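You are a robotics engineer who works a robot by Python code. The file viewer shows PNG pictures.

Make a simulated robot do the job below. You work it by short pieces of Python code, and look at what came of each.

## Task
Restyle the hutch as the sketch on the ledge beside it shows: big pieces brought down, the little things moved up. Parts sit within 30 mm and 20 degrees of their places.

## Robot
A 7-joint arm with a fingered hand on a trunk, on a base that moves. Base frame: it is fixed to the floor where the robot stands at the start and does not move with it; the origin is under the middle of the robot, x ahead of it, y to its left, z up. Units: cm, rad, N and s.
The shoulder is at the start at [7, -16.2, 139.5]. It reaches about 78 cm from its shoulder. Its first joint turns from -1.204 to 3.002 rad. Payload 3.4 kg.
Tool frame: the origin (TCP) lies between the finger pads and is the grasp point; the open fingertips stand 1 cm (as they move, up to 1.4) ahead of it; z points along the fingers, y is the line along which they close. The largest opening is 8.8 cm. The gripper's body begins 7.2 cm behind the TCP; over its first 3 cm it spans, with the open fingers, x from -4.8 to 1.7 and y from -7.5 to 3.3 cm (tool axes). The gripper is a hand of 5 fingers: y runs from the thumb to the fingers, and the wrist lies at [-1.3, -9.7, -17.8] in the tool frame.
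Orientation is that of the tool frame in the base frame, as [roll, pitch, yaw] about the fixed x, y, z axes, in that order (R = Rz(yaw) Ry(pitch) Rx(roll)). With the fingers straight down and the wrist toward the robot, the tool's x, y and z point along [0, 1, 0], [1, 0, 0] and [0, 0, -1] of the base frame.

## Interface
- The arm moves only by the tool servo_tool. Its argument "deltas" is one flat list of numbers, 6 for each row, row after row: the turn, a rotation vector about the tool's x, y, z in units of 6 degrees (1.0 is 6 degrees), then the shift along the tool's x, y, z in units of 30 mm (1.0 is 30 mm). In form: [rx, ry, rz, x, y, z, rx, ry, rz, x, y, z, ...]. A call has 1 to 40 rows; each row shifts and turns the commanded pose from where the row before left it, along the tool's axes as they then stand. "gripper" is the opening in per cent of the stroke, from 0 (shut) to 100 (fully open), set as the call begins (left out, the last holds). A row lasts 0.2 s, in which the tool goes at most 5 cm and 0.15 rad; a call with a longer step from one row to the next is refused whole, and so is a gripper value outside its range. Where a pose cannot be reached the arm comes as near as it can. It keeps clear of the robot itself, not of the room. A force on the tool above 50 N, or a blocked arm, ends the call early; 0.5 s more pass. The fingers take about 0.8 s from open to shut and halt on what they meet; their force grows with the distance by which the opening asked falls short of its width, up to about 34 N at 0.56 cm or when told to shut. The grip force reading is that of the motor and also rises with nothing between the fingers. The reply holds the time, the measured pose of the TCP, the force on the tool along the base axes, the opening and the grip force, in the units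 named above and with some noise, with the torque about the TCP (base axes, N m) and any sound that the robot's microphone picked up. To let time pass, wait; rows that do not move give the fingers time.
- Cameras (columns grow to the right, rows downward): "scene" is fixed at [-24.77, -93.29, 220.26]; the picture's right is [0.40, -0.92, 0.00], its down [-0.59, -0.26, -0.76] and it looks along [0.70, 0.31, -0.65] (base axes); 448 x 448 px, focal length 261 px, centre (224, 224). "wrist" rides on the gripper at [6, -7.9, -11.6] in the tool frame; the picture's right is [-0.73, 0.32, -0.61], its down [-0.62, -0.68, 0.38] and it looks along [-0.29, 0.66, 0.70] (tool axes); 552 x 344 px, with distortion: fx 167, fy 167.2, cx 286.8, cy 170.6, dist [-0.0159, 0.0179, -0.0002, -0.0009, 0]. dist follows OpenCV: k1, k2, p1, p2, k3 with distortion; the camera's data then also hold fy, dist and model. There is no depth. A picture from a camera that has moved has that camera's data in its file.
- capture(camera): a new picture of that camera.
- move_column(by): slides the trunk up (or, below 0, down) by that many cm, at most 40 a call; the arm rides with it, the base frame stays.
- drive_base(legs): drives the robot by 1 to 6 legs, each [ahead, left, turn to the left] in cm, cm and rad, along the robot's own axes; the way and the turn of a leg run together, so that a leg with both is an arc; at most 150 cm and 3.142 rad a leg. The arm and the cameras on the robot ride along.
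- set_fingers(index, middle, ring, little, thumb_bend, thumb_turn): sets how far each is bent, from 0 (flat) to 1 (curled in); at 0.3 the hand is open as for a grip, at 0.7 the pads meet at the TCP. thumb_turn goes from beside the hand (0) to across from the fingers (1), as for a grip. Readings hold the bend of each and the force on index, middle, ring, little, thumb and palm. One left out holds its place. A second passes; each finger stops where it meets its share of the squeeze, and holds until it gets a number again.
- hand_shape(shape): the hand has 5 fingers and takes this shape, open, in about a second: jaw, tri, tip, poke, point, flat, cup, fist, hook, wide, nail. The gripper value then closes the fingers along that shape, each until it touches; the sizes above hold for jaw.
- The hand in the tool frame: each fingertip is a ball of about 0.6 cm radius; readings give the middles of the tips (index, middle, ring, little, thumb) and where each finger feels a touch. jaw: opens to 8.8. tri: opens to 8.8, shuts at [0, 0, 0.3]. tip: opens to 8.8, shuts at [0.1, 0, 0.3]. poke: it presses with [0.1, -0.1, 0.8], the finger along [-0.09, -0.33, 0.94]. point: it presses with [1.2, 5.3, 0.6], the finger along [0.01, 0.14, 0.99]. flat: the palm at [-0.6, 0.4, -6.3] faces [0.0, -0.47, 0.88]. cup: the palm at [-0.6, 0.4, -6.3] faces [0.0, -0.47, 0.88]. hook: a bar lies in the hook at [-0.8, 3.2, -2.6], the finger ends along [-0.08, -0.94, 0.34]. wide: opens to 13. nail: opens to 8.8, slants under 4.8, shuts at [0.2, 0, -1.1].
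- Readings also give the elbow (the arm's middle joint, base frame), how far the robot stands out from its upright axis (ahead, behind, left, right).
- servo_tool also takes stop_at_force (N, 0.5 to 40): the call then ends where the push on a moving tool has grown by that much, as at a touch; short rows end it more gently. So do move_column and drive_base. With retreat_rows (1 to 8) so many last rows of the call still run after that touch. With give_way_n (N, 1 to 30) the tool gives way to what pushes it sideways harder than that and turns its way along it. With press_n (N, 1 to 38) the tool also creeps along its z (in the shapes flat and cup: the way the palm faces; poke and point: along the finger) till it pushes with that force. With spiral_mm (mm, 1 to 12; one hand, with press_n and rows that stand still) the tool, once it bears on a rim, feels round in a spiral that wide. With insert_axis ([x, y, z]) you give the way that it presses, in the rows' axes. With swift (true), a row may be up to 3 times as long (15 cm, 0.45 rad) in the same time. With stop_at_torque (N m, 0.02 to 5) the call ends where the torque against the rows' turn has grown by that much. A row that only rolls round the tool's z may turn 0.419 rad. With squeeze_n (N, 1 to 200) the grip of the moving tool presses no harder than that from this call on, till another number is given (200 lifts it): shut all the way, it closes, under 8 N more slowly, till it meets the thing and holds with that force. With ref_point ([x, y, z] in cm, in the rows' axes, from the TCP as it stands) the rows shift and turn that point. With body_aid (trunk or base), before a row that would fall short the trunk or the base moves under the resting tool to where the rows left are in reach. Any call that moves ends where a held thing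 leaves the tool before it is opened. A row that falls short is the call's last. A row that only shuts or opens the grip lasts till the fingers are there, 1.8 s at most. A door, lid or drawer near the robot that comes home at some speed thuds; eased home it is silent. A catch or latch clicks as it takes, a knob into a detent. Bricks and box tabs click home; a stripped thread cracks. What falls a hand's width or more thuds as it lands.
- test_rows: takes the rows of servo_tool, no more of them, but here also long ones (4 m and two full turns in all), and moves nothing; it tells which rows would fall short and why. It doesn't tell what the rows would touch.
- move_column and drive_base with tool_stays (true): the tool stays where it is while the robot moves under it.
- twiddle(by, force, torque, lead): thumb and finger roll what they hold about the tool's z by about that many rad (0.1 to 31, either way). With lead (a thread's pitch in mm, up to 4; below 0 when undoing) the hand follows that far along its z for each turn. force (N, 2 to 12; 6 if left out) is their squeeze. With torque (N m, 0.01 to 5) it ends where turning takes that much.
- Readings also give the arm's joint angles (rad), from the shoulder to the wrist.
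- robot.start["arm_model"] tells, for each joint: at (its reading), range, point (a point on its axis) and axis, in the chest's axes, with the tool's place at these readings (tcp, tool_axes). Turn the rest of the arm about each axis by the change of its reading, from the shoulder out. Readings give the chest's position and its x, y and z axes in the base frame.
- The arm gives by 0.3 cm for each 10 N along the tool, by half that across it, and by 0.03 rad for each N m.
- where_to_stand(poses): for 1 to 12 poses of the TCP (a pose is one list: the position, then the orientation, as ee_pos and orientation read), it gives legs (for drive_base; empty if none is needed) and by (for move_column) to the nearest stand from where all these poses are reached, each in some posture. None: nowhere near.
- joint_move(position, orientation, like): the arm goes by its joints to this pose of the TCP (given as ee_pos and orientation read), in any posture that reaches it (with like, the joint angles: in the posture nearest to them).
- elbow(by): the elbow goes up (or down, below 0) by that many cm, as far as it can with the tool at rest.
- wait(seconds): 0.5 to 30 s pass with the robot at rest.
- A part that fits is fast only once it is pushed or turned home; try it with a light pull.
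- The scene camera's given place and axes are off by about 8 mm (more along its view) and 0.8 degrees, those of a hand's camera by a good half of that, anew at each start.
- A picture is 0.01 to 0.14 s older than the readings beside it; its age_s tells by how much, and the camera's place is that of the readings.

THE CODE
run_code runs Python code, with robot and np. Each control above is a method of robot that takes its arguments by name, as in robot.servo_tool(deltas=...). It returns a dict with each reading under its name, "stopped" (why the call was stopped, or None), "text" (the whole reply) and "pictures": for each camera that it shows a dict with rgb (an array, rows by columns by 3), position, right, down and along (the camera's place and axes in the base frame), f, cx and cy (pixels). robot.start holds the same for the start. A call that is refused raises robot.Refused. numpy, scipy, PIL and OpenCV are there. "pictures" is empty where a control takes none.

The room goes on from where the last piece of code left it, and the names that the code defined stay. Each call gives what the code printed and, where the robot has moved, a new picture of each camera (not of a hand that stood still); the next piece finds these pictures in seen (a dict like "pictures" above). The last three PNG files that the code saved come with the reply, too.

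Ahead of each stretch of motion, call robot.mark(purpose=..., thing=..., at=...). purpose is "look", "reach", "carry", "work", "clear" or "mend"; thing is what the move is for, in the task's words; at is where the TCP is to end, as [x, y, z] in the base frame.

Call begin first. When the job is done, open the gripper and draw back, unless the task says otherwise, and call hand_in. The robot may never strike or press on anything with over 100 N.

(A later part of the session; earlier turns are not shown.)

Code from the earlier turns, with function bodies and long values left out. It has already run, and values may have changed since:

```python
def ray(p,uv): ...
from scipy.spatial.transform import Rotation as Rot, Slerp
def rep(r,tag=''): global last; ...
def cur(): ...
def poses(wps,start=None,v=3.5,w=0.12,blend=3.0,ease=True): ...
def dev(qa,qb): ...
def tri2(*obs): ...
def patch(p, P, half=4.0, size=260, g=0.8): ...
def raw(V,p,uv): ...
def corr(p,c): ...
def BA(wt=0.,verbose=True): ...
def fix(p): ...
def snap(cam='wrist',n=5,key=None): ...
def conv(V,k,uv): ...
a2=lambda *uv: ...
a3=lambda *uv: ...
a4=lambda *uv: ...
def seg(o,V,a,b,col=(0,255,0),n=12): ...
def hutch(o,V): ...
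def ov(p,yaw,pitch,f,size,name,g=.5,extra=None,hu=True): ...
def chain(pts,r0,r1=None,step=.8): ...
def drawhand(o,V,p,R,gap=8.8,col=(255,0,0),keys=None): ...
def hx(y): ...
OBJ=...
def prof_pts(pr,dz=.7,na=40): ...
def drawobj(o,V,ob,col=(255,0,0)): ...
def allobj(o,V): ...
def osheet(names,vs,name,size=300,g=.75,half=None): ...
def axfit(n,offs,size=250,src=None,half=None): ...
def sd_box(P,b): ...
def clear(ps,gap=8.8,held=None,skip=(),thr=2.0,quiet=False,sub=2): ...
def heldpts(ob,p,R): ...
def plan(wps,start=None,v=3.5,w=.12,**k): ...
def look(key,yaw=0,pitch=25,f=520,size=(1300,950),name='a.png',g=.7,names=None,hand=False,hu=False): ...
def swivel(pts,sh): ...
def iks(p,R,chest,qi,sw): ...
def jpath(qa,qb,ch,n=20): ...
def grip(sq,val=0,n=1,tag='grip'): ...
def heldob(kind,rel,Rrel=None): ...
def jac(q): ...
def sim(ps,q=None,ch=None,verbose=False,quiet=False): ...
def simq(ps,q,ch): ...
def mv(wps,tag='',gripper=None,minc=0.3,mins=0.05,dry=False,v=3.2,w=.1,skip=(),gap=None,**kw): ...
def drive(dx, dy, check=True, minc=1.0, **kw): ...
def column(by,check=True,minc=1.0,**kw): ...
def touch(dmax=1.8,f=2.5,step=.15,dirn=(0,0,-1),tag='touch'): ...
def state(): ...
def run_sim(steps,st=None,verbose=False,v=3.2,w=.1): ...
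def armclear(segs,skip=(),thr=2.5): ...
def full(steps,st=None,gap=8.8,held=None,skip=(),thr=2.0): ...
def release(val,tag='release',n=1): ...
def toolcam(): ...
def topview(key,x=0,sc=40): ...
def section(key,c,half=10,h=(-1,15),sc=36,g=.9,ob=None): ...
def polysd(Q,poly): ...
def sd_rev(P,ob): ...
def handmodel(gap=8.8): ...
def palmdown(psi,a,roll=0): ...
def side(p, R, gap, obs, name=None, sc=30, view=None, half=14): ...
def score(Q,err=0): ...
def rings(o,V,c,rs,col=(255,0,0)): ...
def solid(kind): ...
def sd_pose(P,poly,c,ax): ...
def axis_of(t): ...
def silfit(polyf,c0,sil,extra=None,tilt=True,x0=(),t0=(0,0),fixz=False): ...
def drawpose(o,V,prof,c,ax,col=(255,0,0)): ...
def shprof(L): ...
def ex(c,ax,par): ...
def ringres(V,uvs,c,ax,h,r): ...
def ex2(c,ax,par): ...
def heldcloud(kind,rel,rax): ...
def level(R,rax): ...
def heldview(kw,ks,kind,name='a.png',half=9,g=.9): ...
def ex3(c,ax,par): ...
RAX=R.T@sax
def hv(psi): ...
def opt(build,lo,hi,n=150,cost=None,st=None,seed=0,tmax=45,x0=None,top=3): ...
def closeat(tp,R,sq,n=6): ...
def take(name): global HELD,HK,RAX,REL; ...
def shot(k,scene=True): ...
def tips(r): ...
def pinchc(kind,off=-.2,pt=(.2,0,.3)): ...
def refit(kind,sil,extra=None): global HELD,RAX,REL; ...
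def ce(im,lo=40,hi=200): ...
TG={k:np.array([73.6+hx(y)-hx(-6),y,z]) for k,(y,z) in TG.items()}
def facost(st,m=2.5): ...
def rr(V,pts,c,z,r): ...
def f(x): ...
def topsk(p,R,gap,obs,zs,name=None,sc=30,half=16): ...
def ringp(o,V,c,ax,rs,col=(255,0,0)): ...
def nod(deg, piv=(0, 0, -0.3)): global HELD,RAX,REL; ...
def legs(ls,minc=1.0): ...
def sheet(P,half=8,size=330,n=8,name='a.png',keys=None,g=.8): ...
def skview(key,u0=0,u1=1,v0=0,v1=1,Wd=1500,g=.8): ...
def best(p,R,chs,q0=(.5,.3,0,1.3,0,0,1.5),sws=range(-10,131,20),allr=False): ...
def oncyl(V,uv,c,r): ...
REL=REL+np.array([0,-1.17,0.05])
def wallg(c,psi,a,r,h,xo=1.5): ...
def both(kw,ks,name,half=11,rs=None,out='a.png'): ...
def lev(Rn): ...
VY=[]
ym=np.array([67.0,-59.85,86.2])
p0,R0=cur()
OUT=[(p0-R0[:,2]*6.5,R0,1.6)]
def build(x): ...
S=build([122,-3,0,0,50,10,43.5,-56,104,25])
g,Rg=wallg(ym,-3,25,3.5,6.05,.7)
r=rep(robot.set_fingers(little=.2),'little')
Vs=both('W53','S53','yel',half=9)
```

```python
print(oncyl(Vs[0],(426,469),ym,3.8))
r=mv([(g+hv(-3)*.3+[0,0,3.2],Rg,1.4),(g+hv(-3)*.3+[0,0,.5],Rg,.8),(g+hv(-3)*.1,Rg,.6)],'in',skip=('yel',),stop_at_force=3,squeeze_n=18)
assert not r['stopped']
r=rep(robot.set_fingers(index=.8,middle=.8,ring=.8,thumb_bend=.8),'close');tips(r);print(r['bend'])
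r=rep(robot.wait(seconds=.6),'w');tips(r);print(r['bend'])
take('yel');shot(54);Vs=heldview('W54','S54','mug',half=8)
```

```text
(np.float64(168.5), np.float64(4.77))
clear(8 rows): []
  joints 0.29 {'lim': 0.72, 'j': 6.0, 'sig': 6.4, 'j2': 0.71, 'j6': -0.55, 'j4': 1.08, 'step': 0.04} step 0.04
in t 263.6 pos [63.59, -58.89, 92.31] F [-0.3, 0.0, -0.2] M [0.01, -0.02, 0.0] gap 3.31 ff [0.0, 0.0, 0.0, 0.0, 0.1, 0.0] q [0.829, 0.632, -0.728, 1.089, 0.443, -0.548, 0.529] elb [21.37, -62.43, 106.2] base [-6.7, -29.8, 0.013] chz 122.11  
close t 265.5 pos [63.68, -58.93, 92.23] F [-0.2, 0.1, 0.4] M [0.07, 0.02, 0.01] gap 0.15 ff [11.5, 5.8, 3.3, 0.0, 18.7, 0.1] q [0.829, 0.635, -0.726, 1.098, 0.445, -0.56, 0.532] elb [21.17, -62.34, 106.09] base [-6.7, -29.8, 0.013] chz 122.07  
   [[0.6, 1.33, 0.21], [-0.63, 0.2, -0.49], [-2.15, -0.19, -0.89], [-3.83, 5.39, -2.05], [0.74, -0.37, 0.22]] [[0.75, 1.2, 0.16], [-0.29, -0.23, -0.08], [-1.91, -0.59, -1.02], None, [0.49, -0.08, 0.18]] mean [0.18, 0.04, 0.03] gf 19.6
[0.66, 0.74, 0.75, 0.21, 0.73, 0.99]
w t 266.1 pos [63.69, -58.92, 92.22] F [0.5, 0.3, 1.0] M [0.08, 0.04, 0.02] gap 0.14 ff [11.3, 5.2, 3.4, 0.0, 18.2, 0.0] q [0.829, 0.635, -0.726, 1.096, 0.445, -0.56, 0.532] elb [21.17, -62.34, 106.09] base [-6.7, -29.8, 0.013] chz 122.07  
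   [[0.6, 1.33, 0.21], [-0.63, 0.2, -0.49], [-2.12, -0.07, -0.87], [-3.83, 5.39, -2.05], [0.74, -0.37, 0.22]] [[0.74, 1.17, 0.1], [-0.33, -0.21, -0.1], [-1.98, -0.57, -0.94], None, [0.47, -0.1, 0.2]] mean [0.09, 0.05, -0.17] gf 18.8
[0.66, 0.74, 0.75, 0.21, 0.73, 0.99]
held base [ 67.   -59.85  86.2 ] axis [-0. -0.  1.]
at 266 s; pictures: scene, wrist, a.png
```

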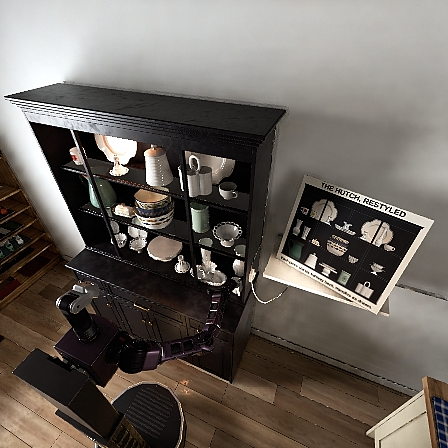

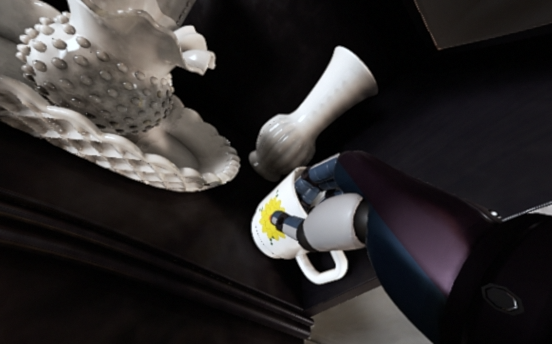

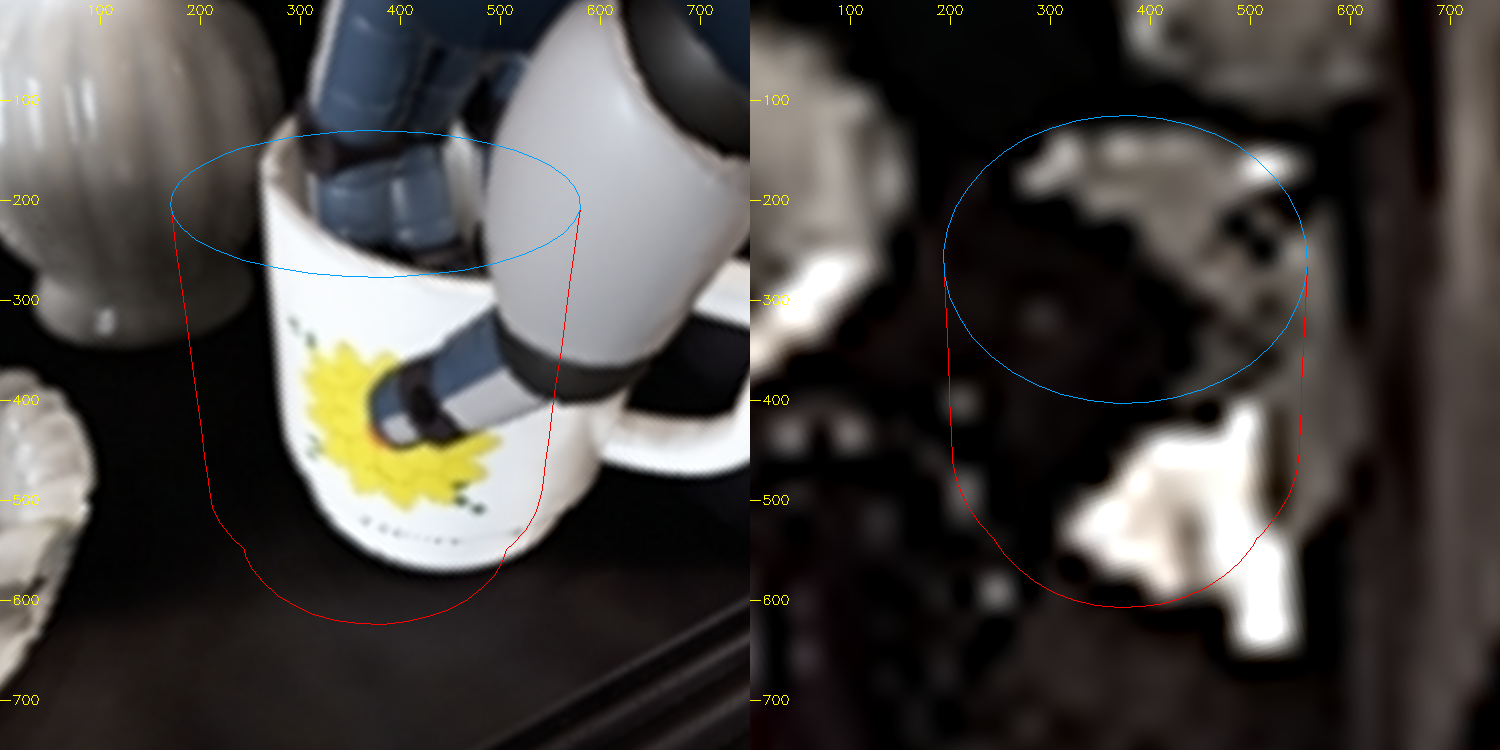

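```python
Vs=heldview('W54','S54','mug',half=11,name='b.png')
Vs=heldview('W54','S54','mug',half=8)
p,R=cur()
def ex(c,ax,par):
    out=[]
    for pt,rad,w in (((.74,1.17,.1),3.35,2),((-.33,-.21,-.1),3.35,2),((-1.98,-.57,-.94),3.35,2),((.47,-.1,.2),3.8,2)):
        d=p+R@np.array(pt)-c;z=d@ax;out.append(w*.4*(np.linalg.norm(d-z*ax)-rad))
    return out
sil=[(Vs[0],[(263,165),(272,300),(281,420),(300,490),(380,562),(450,573),(530,540),(598,470),(290,120)],1.)]
refit('mug',sil,ex);Vs=heldview('W54','S54','mug',half=11)
c=p+R@REL;ax=R@RAX;print('lowest',c[2]-3.2*np.hypot(*ax[:2]))
```

```text
held base [ 67.   -59.85  86.2 ] axis [-0. -0.  1.]
held base [ 67.   -59.85  86.2 ] axis [-0. -0.  1.]
fit c [ 67.49 -61.77  86.93] axis [-0.23  0.08  0.97] tilt 14.1 par [] rms 0.04
held base [ 67.49 -61.77  86.93] axis [-0.23  0.08  0.97]
lowest 86.1468208215138
at 266 s; pictures: b.png, a.png
```

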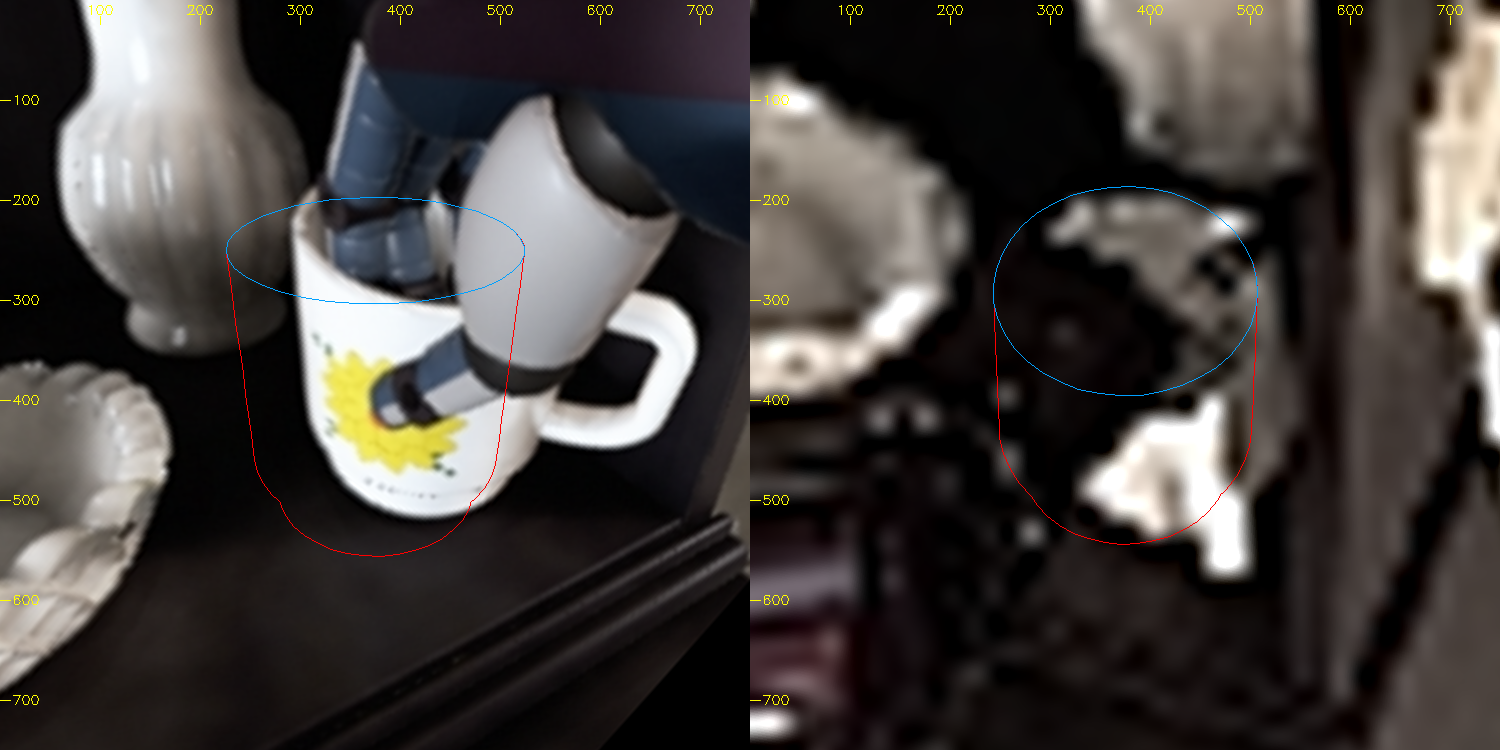

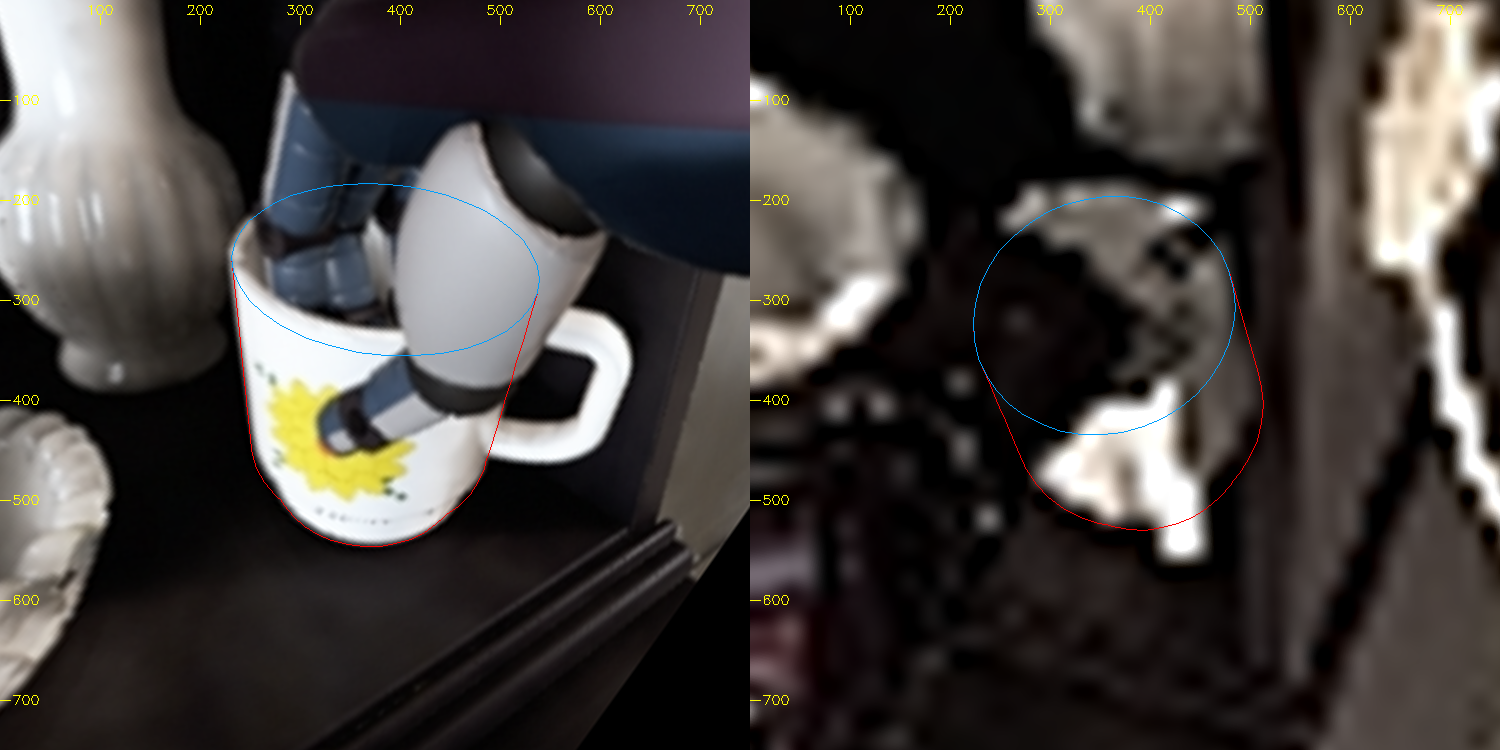

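```python
def azheld(V,uv,c,ax,r):
    Ra=Rot.align_vectors([ax],[[0,0,1]])[0].as_matrix();o,d=ray(V,uv);o=Ra.T@(o-c);d=Ra.T@d
    a=d[:2]@d[:2];b=o[:2]@d[:2];t=(-b-np.sqrt(b*b-a*(o[:2]@o[:2]-r*r)))/a;P=o+t*d
    return round(np.degrees(np.arctan2(P[1],P[0]))%360,1),round(P[2],2)
print(azheld(Vs[0],(324,445),c,ax,3.8))
robot.mark(purpose='mend',thing='yellow flower mug',at=[64.6,-59.6,92.3])
r=rep(robot.set_fingers(index=.63,middle=.66,ring=.66,thumb_bend=.68),'ease');tips(r);print(r['bend'])
r=rep(robot.set_fingers(index=.53,middle=.54,ring=.54,thumb_bend=.62),'ease');tips(r);print(r['bend'])
HELD=None;OBJ['yel']=('mug',67.5,-61.7,86.2)
shot(55);Vs=both('W55','S55','yel',half=10)
```

```text
(np.float64(125.1), np.float64(5.05))
ease t 268.2 pos [63.71, -58.9, 92.2] F [0.7, 0.1, -0.1] M [0.05, 0.01, 0.0] gap 0.91 ff [0.0, 0.0, 0.3, 0.0, 0.5, 0.0] q [0.829, 0.632, -0.726, 1.091, 0.442, -0.555, 0.532] elb [21.17, -62.59, 106.2] base [-6.7, -29.8, 0.013] chz 122.07  
   [[0.52, 1.31, 0.28], [-0.85, 1.08, 0.28], [-2.27, 1.06, 0.08], [-3.83, 5.39, -2.05], [-0.31, -0.92, 0.25]] [None, None, [-2.37, 0.67, -0.19], None, [-0.46, -0.35, 0.51]] mean [0.27, -0.22, 0.24] gf 0.4
[0.63, 0.66, 0.66, 0.21, 0.68, 1.0]
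ease t 269.3 pos [63.73, -58.91, 92.19] F [-0.2, 0.2, -0.2] M [0.01, 0.01, 0.01] gap 2.58 ff [0.0, 0.0, 0.1, 0.1, 0.1, 0.0] q [0.829, 0.632, -0.726, 1.091, 0.442, -0.555, 0.532] elb [21.17, -62.59, 106.2] base [-6.7, -29.8, 0.013] chz 122.07  
   [[0.46, 2.55, 0.37], [-0.92, 2.3, 0.32], [-2.29, 2.37, 0.0], [-3.83, 5.39, -2.05], [-0.42, -1.47, 0.15]] None mean [-0.04, 0.11, -0.02] gf 0.0
[0.53, 0.55, 0.54, 0.21, 0.62, 1.0]
at 269 s; pictures: scene, wrist, a.png
```

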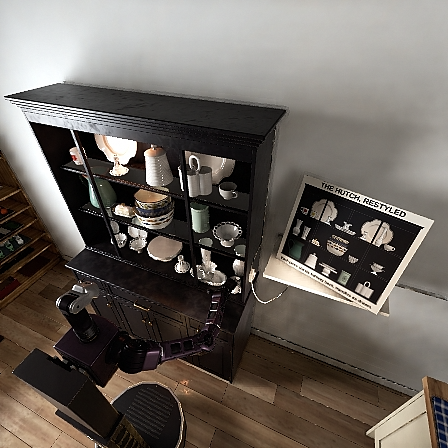

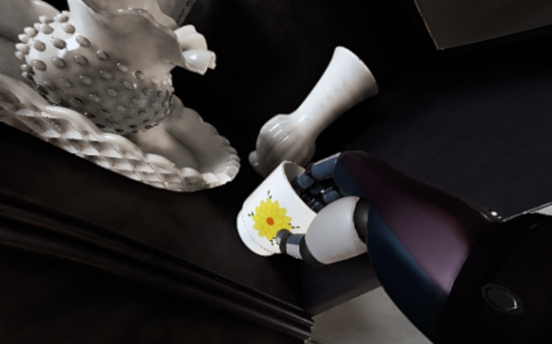

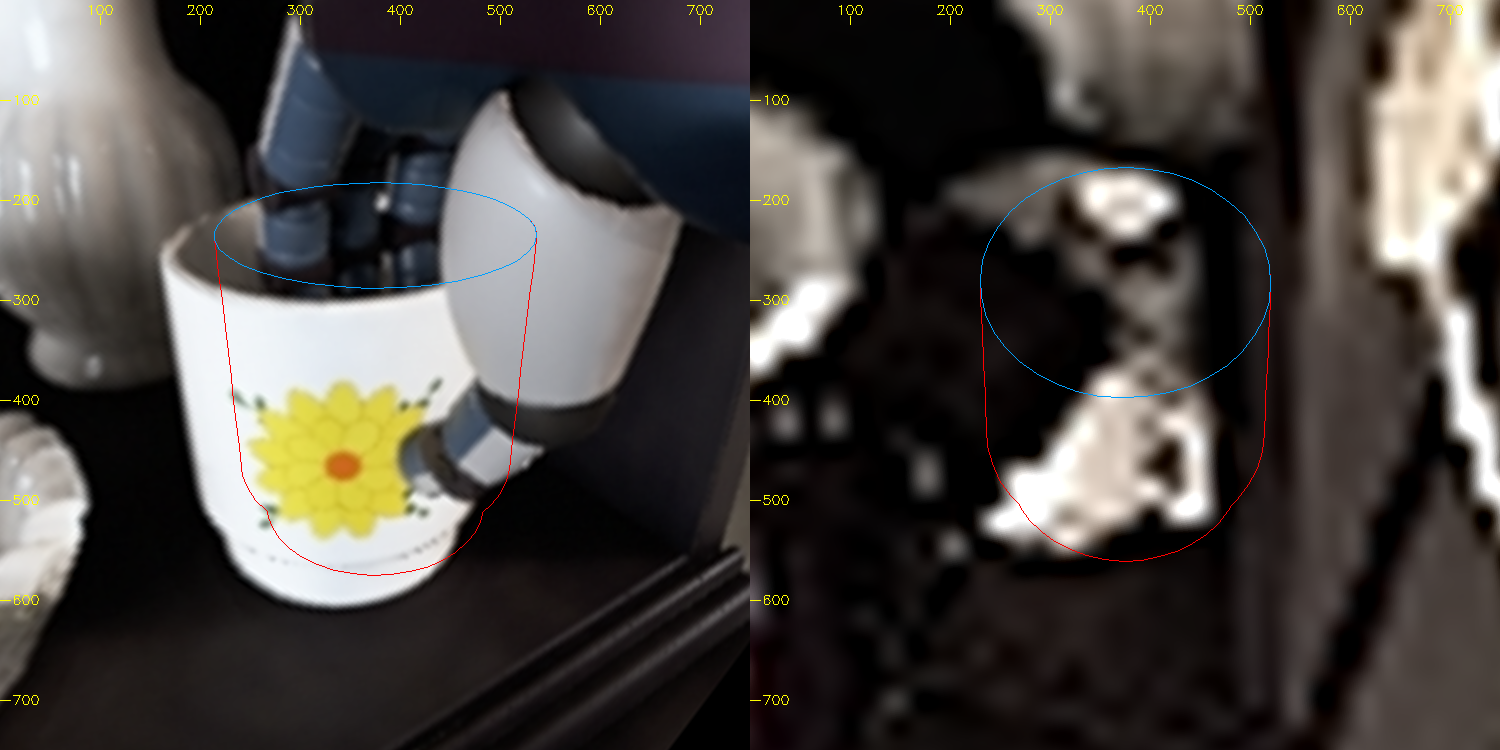

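```python
c,ax,_=silfit(lambda x:solid('mug'),[66.8,-59.9,86.2],[(Vs[0],[(161,262),(178,390),(200,500),(250,580),(335,607),(420,580),(185,222)],1.)],tilt=False,fixz=True)
ym=np.array([c[0],c[1],86.2]);OBJ['yel']=('mug',*ym);print(oncyl(Vs[0],(343,466),ym,3.8))
p,R=cur();print('centre in tool',R.T@(ym+[0,0,6]-p))
g,Rg=wallg(ym,-20,23,3.68,6.0,.7)
def tipgap(p,R,c):
    out=[]
    for i,t in enumerate(last['fingertips']):
        P=p+R@np.array(t);r=np.linalg.norm((P-c)[:2]);out.append(round(2.75-r if i<3 else r-4.4,2) if i!=3 else round(P[2]-c[2]-8.85,1))
    return out
ps=poses([(g,Rg,.6)],w=.07)
for p_,R_ in ps: print(tipgap(p_,R_,ym))
mv([(g,Rg,.6)],skip=('yel',),dry=True,w=.07,gap=3.4);Vs=both('W55','S55','yel',half=10)
```

```text
fit c [ 67.14 -60.28  86.2 ] axis [-0. -0.  1.] tilt 0.0 par [] rms 0.04
(np.float64(150.8), np.float64(4.73))
centre in tool [-1.18  3.17  1.46]
[np.float64(0.84), np.float64(1.46), np.float64(0.99), np.float64(1.3), np.float64(0.42)]
[np.float64(0.88), np.float64(1.44), np.float64(0.93), np.float64(1.2), np.float64(0.44)]
[np.float64(0.94), np.float64(1.42), np.float64(0.84), np.float64(1.2), np.float64(0.47)]
[np.float64(1.0), np.float64(1.38), np.float64(0.75), np.float64(1.2), np.float64(0.51)]
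[np.float64(1.05), np.float64(1.34), np.float64(0.66), np.float64(1.2), np.float64(0.54)]
[np.float64(1.08), np.float64(1.31), np.float64(0.59), np.float64(1.1), np.float64(0.57)]
[np.float64(1.09), np.float64(1.3), np.float64(0.57), np.float64(1.1), np.float64(0.58)]
clear(7 rows): []
  joints 0.24 {'lim': 0.58, 'j': 6.0, 'sig': 6.51, 'j2': 0.63, 'j6': -0.56, 'j4': 1.08, 'step': 0.09} step 0.09
sim: margin [1.97 0.87 1.84 1.04 2.42 0.58 2.15] step 0.09 J2max 0.63 J6 -0.56 J4min 1.08 err 0.01 sw 46 forearm (9.7, 'sideR') (13.9, 'yel') 
   end [ 0.82  0.47 -0.61  1.08  0.03 -0.84  0.85]
at 269 s; pictures: a.png
```

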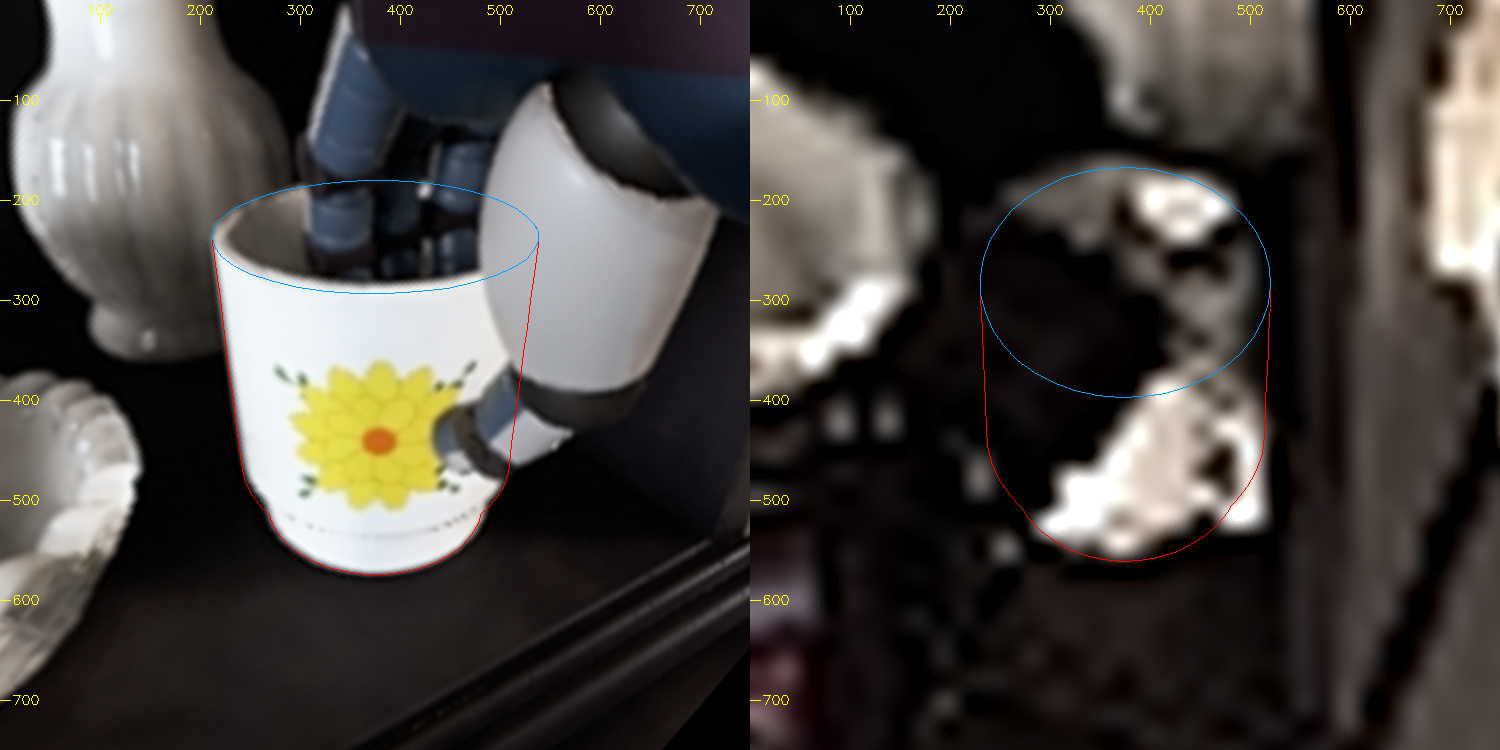

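```python
r=mv([(g,Rg,.6)],'turn',skip=('yel',),w=.08,gap=3.4,stop_at_force=3)
r=rep(robot.set_fingers(index=.695,middle=.70,ring=.625,thumb_bend=.715),'close');tips(r);print(r['bend'])
r=rep(robot.wait(seconds=.5),'w');tips(r);print(r['bend'])
take('yel');shot(56);Vs=heldview('W56','S56','mug',half=10)
```

```text
clear(6 rows): []
  joints 0.22 {'lim': 0.58, 'j': 6.0, 'sig': 6.51, 'j2': 0.63, 'j6': -0.56, 'j4': 1.08, 'step': 0.11} step 0.11
turn t 271.0 pos [63.74, -58.52, 92.26] F [-0.5, -1.5, -0.9] M [0.0, -0.01, -0.04] gap 2.56 ff [0.1, 0.0, 0.1, 0.0, 0.0, 0.0] q [0.819, 0.503, -0.637, 1.115, 0.042, -0.848, 0.881] elb [22.56, -59.19, 104.58] base [-6.7, -29.8, 0.013] chz 121.92  
close t 272.2 pos [63.69, -58.51, 92.29] F [0.1, 1.1, 0.2] M [0.03, 0.04, 0.02] gap 0.34 ff [2.2, 0.7, 1.2, 0.0, 3.9, 0.0] q [0.819, 0.504, -0.639, 1.119, 0.044, -0.848, 0.88] elb [22.56, -59.19, 104.58] base [-6.7, -29.8, 0.013] chz 121.92  
   [[0.51, 1.31, 0.54], [-0.91, 0.69, 0.41], [-2.27, 1.13, 0.05], [-3.83, 5.39, -2.05], [-0.04, -0.46, 0.14]] [[0.97, 1.59, -1.6], [-0.8, 0.31, 0.29], [-2.37, 0.67, -0.13], None, [-0.05, -0.02, 0.33]] mean [0.14, 0.25, 0.12] gf 3.8
[0.62, 0.68, 0.66, 0.21, 0.7, 1.0]
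w t 272.7 pos [63.7, -58.52, 92.28] F [-0.1, -0.6, 0.1] M [0.02, 0.04, 0.01] gap 0.22 ff [2.3, 0.6, 0.8, 0.0, 4.0, 0.0] q [0.819, 0.504, -0.639, 1.117, 0.044, -0.85, 0.88] elb [22.56, -59.19, 104.58] base [-6.7, -29.8, 0.013] chz 121.92  
   [[0.46, 1.2, 0.54], [-0.91, 0.69, 0.41], [-2.29, 1.18, 0.04], [-3.83, 5.39, -2.05], [-0.04, -0.46, 0.14]] [[1.1, 1.6, -1.54], [-0.86, 0.27, 0.3], [-2.45, 0.75, -0.26], None, [-0.13, 0.07, 0.3]] mean [0.23, -0.25, 0.09] gf 4.6
[0.63, 0.68, 0.66, 0.21, 0.69, 1.0]
held base [ 67.14 -60.28  86.2 ] axis [-0. -0.  1.]
at 273 s; pictures: scene, wrist, a.png
```

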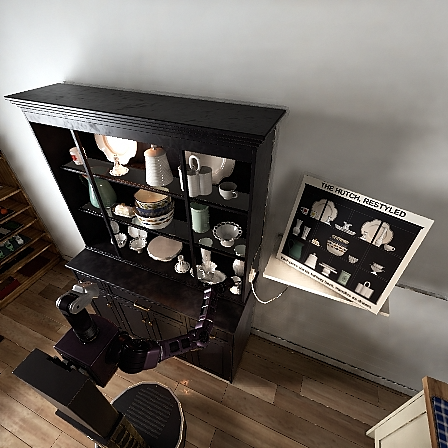

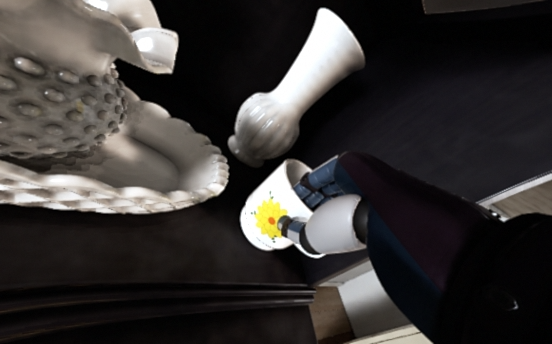

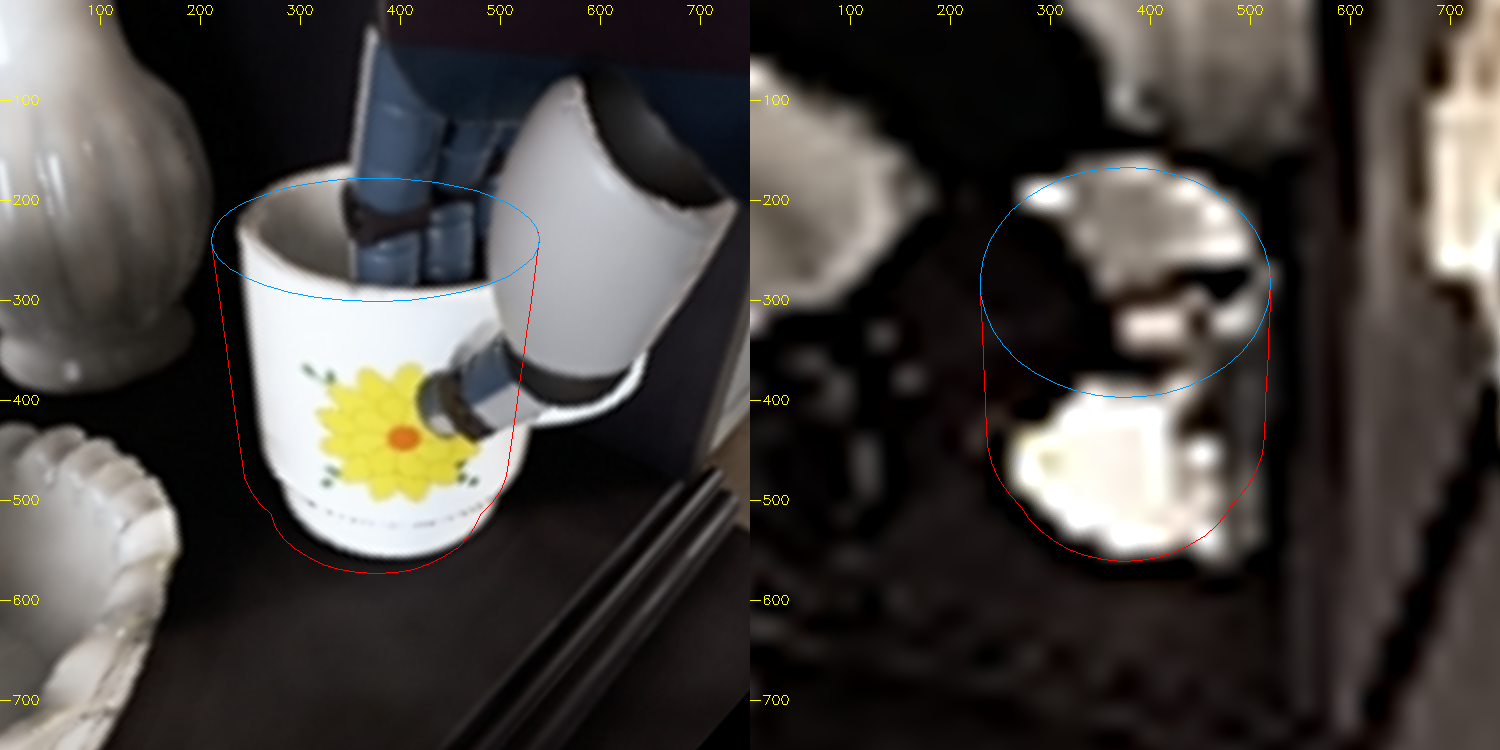

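```python
r=rep(robot.set_fingers(index=.74,thumb_bend=.76),'tighten');tips(r);print(r['bend'])
shot(57);Vs=heldview('W57','S57','mug',half=10)
```

```text
tighten t 273.6 pos [63.75, -58.44, 92.23] F [-0.9, -0.7, 0.6] M [0.01, 0.04, 0.01] gap 0.02 ff [4.3, 4.9, 0.3, 0.1, 10.0, 0.1] q [0.819, 0.504, -0.639, 1.117, 0.045, -0.85, 0.88] elb [22.56, -59.19, 104.58] base [-6.7, -29.8, 0.013] chz 121.92  
   [[0.61, 0.9, 0.4], [-0.98, 0.65, 0.43], [-2.24, 1.7, 0.08], [-3.83, 5.39, -2.05], [0.01, -0.5, 0.11]] [[0.81, 0.49, 0.23], [-1.0, 0.42, 0.18], None, None, [-0.02, -0.13, 0.21]] mean [-0.31, -0.22, 0.45] gf 9.3
[0.66, 0.69, 0.6, 0.21, 0.72, 1.0]
held base [ 67.18 -60.18  86.13] axis [ 0. -0.  1.]
at 274 s; pictures: scene, wrist, a.png
```

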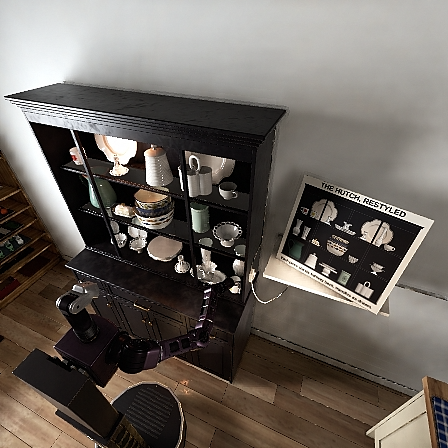

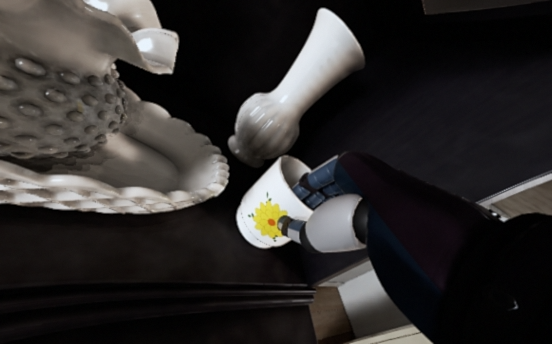

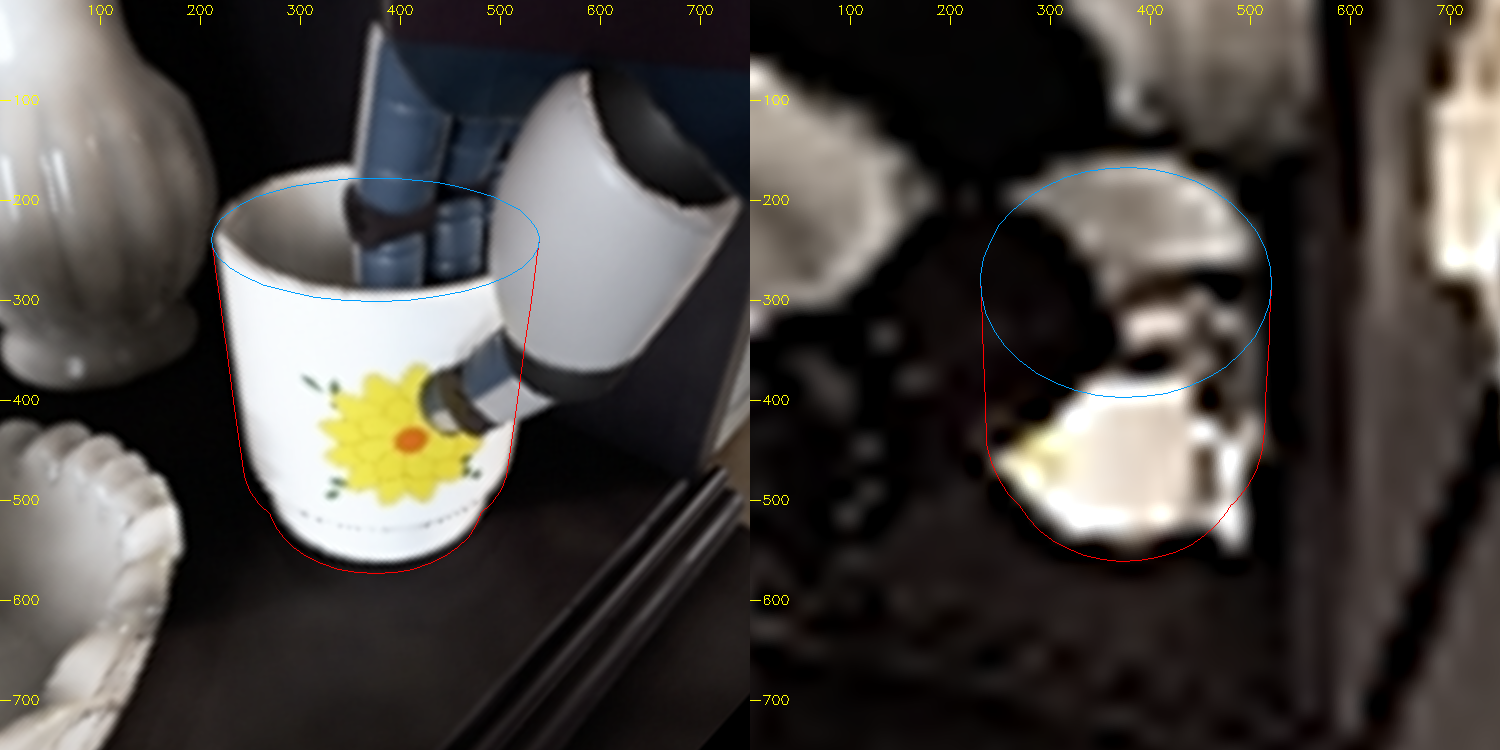

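```python
r=rep(robot.set_fingers(index=.8,middle=.72,thumb_bend=.82),'tighten');tips(r);print(r['bend'])
robot.mark(purpose='carry',thing='yellow flower mug',at=[69.5,33,154])
p,R=cur()
r=mv([(p+[-.3,.5,2.8],R,.9)],'lift',minc=-.5,gap=1);tips(r)
shot(58);Vs=heldview('W58','S58','mug',half=10)
```

```text
tighten t 274.5 pos [63.75, -58.52, 92.15] F [-0.4, -0.6, 0.4] M [0.07, 0.08, 0.01] gap 0.02 ff [5.5, 6.1, 0.2, 0.0, 12.8, 0.0] q [0.819, 0.504, -0.639, 1.117, 0.044, -0.848, 0.88] elb [22.56, -59.19, 104.58] base [-6.7, -29.8, 0.013] chz 121.91  
   [[0.61, 0.9, 0.4], [-0.85, 0.7, 0.29], [-2.3, 1.42, -0.01], [-3.83, 5.39, -2.05], [0.16, -0.18, 0.14]] [[0.76, 0.5, 0.28], [-0.8, 0.34, 0.12], [-2.5, 0.84, -0.14], None, [0.11, -0.02, 0.23]] mean [-0.21, -0.22, -0.01] gf 12.0
[0.66, 0.7, 0.63, 0.21, 0.73, 1.0]
clear(5 rows): [(-0.1, 'floor', 'HELD', 0)]
  joints 0.3 {'lim': 0.48, 'j': 6.0, 'sig': 9.66, 'j2': 0.51, 'j6': -0.85, 'j4': 1.11, 'step': 0.03} step 0.03
lift t 276.0 pos [63.6, -58.01, 95.22] F [-0.4, -0.3, -2.4] M [0.04, 0.06, -0.01] gap 0.02 ff [8.2, 7.6, 0.1, 0.0, 13.7, 0.1] q [0.84, 0.524, -0.627, 1.206, 0.08, -0.942, 0.848] elb [22.78, -59.64, 105.41] base [-6.7, -29.8, 0.013] chz 121.92  
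   [[0.52, 0.91, 0.41], [-1.18, 0.63, 0.17], [-2.36, 1.51, 0.11], [-3.83, 5.39, -2.05], [0.07, -0.25, 0.12]] [[0.82, 0.68, 0.37], [-1.2, 0.32, 0.14], None, None, [-0.02, 0.01, 0.28]] mean None gf 14.9
held base [ 67.03 -59.77  89.13] axis [ 0. -0.  1.]
at 276 s; pictures: scene, wrist, a.png
```

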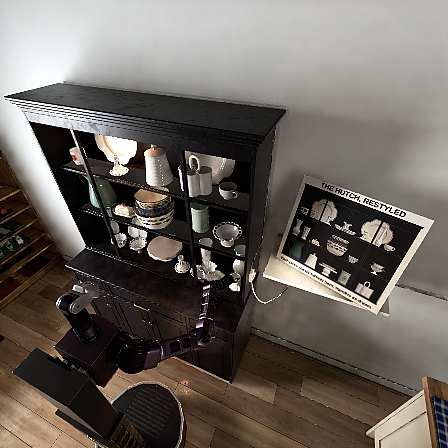

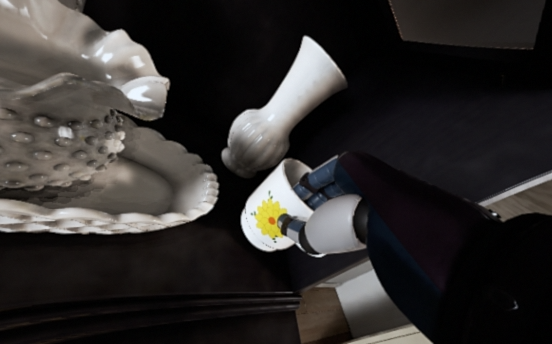

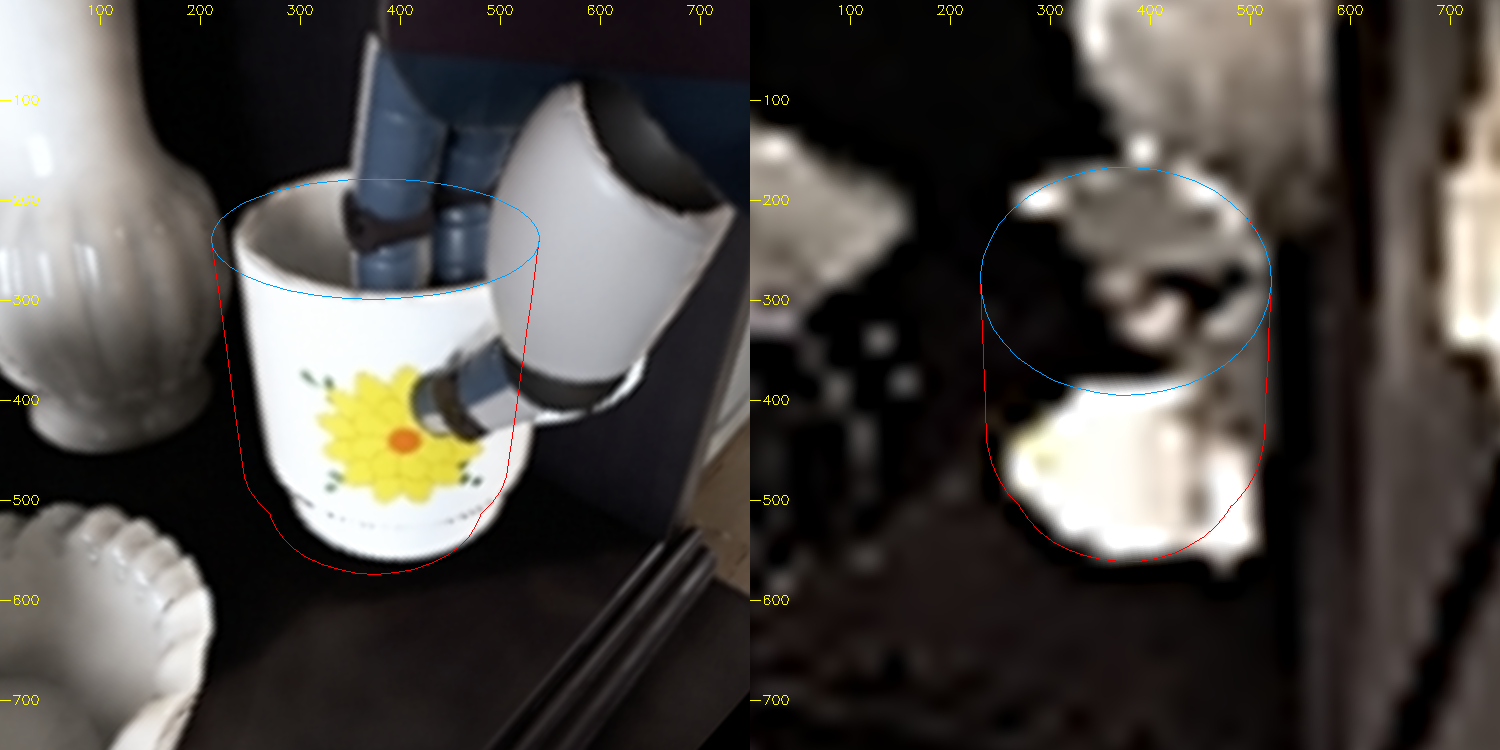

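```python
p,R=cur()
def ex(c,ax,par):
    out=[]
    for pt,rad in (((.82,.68,.37),3.35),((-1.2,.32,.14),3.35),((-.02,.01,.28),3.8)):
        d=p+R@np.array(pt)-c;z=d@ax;out.append(.8*(np.linalg.norm(d-z*ax)-rad))
    return out
refit('mug',[(Vs[0],[(233,235),(250,350),(270,470),(320,538),(395,558),(470,535),(528,450),(270,191),(340,172)],1.)],ex)
c=p+R@REL;ax=R@RAX;az=azheld(Vs[0],(404,441),c,ax,3.8)[0];print(az)
FL=R.T@Rot.align_vectors([ax],[[0,0,1]])[0].as_matrix()@hv(az)
def build(x):
    bx,by,e2,x1,y1,z1,ps=x
    Rt=lev(palmdown(ps,23));t=TG['yel']-Rt@REL
    S=[('arm',[(p+[-8,1.5,1.5],R),((x1,y1,z1),lev(palmdown(0,23)))]),('base',[bx+6.7,by+29.8,0]),('base',[0,0,23.2])]
    if abs(e2)>3: S+=[('elbow',e2)]
    return S+[('arm',[((51.5,35,152),lev(palmdown(8,23))),((58,34.5,156.5),lev(palmdown(12,23))),(t+[0,0,1.8],Rt),(t,Rt)])]
x=opt(build,[-4,42,5,43,-60,100,15],[2,58,24,47,-50,112,15.1],n=120,cost=lambda x,s:max(0,x[3]+x[0]+6.7-50.5)*.05,tmax=40)
s=full(build(x),gap=1,held=HELD);print(np.degrees(np.arctan2(*(s['R']@FL)[[1,0]])))
```

```text
fit c [ 66.64 -60.19  89.51] axis [ 0.02 -0.01  1.  ] tilt 1.5 par [] rms 0.05
136.0
0.155 [ -0.9  46.3  17.1  44.6 -54.4 101.9  15. ] 0.16 {'lim': 0.21, 'j': 6.0, 'sig': 5.77, 'j2': 1.29, 'j6': -0.71, 'j4': 1.06, 'step': 0.17} [ 2.15  0.5  -1.95  1.07  1.71 -0.71  0.39]
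0.155 [ -1.4  47.3  16.2  44.7 -55.4 103.5  15. ] 0.15 {'lim': 0.2, 'j': 6.0, 'sig': 5.65, 'j2': 1.32, 'j6': -0.71, 'j4': 1.02, 'step': 0.18} [ 2.14  0.5  -1.94  1.03  1.74 -0.71  0.33]
0.155 [ -1.5  48.   14.8  44.9 -55.7 103.8  15. ] 0.15 {'lim': 0.2, 'j': 6.0, 'sig': 5.81, 'j2': 1.33, 'j6': -0.77, 'j4': 1.01, 'step': 0.18} [ 2.08  0.53 -1.82  1.02  1.66 -0.77  0.31]
120 tries
 arm {'lim': 0.21, 'j': 6.0, 'sig': 10.19, 'j2': 1.05, 'j6': -0.94, 'j4': 1.21, 'step': 0.17} err 0 step 0.17 end [ 0.4   1.05 -0.46  2.23  0.38 -1.11  0.9 ] sw 67
 elbow [ 1.94  1.2  -2.34  2.23  0.17 -0.9   1.73] sw 111
 arm {'lim': 0.22, 'j': 4.0, 'sig': 5.77, 'j2': 1.2, 'j6': -0.71, 'j4': 1.06, 'step': 0.17} err 0 step 0.17 end [ 2.15  0.5  -1.95  1.07  1.71 -0.71  0.39] sw 108
score 0.16 {'lim': 0.21, 'j': 6.0, 'sig': 5.77, 'j2': 1.29, 'j6': -0.71, 'j4': 1.06, 'step': 0.17}
clear(9 rows): []
clear(27 rows): [(1.7, 'postL', 'HELD', 26)]
clear(9 rows): [(1.7, 'postL', 'HELD', 8)]
clear(18 rows): [(0.0, 'top', 'HELD', 17), (1.2, 'postL', 'HELD', 3), (1.4, 'postL', 'wrist', 17)]
forearm: [(2.3, 'postL')]
170.92795090220665
at 276 s; pictures: none, as the robot has not moved
```

```python
TG['yel'][1]=33.8
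x=[-1.5,47,16,43.5,-53.5,103,17];S=build(x);s=full(S,gap=1,held=HELD)
r=mv(S[0][1],'out',gap=1);tips(r)
shot(59)
legs([(0,20),(5,56.8)])
column(23)
r=rep(robot.elbow(by=16),'elbow');tips(r)
shot(60);Vs=heldview('W60','S60','mug',half=10)
look('W59',yaw=0,pitch=22,f=520,name='b.png',names=['bulb','flared','c2','epv'],hu=False)
W=S[-1][1][:3];mv(W,dry=True,gap=1)
```

```text
arm {'lim': 0.19, 'j': 6.0, 'sig': 9.7, 'j2': 1.05, 'j6': -0.94, 'j4': 1.21, 'step': 0.18} err 0 step 0.18 end [ 0.41  1.05 -0.44  2.29  0.39 -1.18  0.92] sw 66
 elbow [ 1.87  1.24 -2.2   2.29  0.22 -0.97  1.64] sw 106
 arm {'lim': 0.19, 'j': 4.0, 'sig': 5.78, 'j2': 1.24, 'j6': -0.77, 'j4': 1.0, 'step': 0.18} err 0 step 0.18 end [ 2.07  0.5  -1.8   1.01  1.68 -0.77  0.28] sw 100
score 0.15 {'lim': 0.19, 'j': 6.0, 'sig': 5.78, 'j2': 1.29, 'j6': -0.77, 'j4': 1.0, 'step': 0.18}
clear(9 rows): []
clear(27 rows): []
clear(9 rows): []
clear(18 rows): [(0.0, 'top', 'HELD', 17), (1.5, 'postL', 'wrist', 17)]
forearm: [(2.2, 'postL')]
clear(9 rows): []
  joints 0.15 {'lim': 0.19, 'j': 6.0, 'sig': 9.7, 'j2': 1.05, 'j6': -0.94, 'j4': 1.21, 'step': 0.18} step 0.18
out t 278.8 pos [43.74, -53.19, 103.03] F [0.0, 0.4, -1.9] M [0.06, 0.1, 0.02] gap 0.02 ff [8.1, 7.4, 0.1, 0.0, 13.7, 0.1] q [0.422, 1.058, -0.461, 2.286, 0.384, -1.187, 0.932] elb [9.84, -72.0, 108.42] base [-6.7, -29.8, 0.013] chz 122.08  
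   [[0.52, 0.91, 0.41], [-1.18, 0.63, 0.17], [-2.36, 1.51, 0.11], [-3.83, 5.39, -2.05], [0.07, -0.25, 0.12]] [[0.8, 0.69, 0.29], [-1.21, 0.21, 0.19], None, None, [0.08, 0.05, 0.12]] mean None gf 14.0
clear(41 rows): []
drive t 283.3 pos [48.82, 22.49, 103.04] F [-0.4, 0.5, -1.9] M [0.03, 0.07, 0.01] gap 0.02 ff [8.1, 7.1, 0.1, 0.0, 13.5, 0.0] q [0.421, 1.059, -0.459, 2.286, 0.384, -1.183, 0.932] elb [14.6, 3.7, 108.24] base [-2.21, 46.29, 0.017] chz 122.03  
clear(13 rows): []
column t 286.6 pos [48.87, 22.71, 125.96] F [-0.1, -0.6, -2.7] M [0.02, 0.09, -0.02] gap 0.02 ff [8.0, 7.3, 0.0, 0.1, 13.6, 0.0] q [0.424, 1.058, -0.464, 2.286, 0.382, -1.187, 0.934] elb [14.84, 3.78, 130.96] base [-2.2, 46.29, 0.017] chz 145.02  
elbow t 288.9 pos [48.89, 22.75, 126.01] F [0.2, 0.4, -2.1] M [0.02, 0.07, 0.0] gap 0.02 ff [8.1, 7.3, 0.0, 0.0, 13.6, 0.0] q [1.812, 1.241, -2.15, 2.283, 0.222, -0.983, 1.63] elb [18.14, 1.5, 146.9] base [-2.2, 46.29, 0.017] chz 145.38  
   [[0.52, 0.91, 0.41], [-1.24, 0.47, 0.23], [-2.36, 1.51, 0.11], [-3.83, 5.39, -2.05], [0.14, -0.33, 0.12]] [[0.83, 0.71, 0.3], [-1.25, 0.18, 0.14], None, None, [0.15, -0.02, 0.16]] mean None gf 14.3
held base [ 52.61  21.69 120.39] axis [0. 0. 1.]
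clear(17 rows): []
  joints 0.14 {'lim': 0.21, 'j': 4.0, 'sig': 5.58, 'j2': 1.24, 'j6': -0.82, 'j4': 0.93, 'step': 0.19} step 0.19
sim: margin [0.63 0.86 0.42 0.21 1.2  0.32 1.37] step 0.19 J2max 1.24 J6 -0.83 J4min 0.93 err 0.0 sw 97 forearm (1.7, 'postL') (18.9, 'red') 
   end [ 2.06  0.46 -1.73  0.93  1.66 -0.83  0.25]
at 289 s; pictures: scene, wrist, a.png, b.png
```

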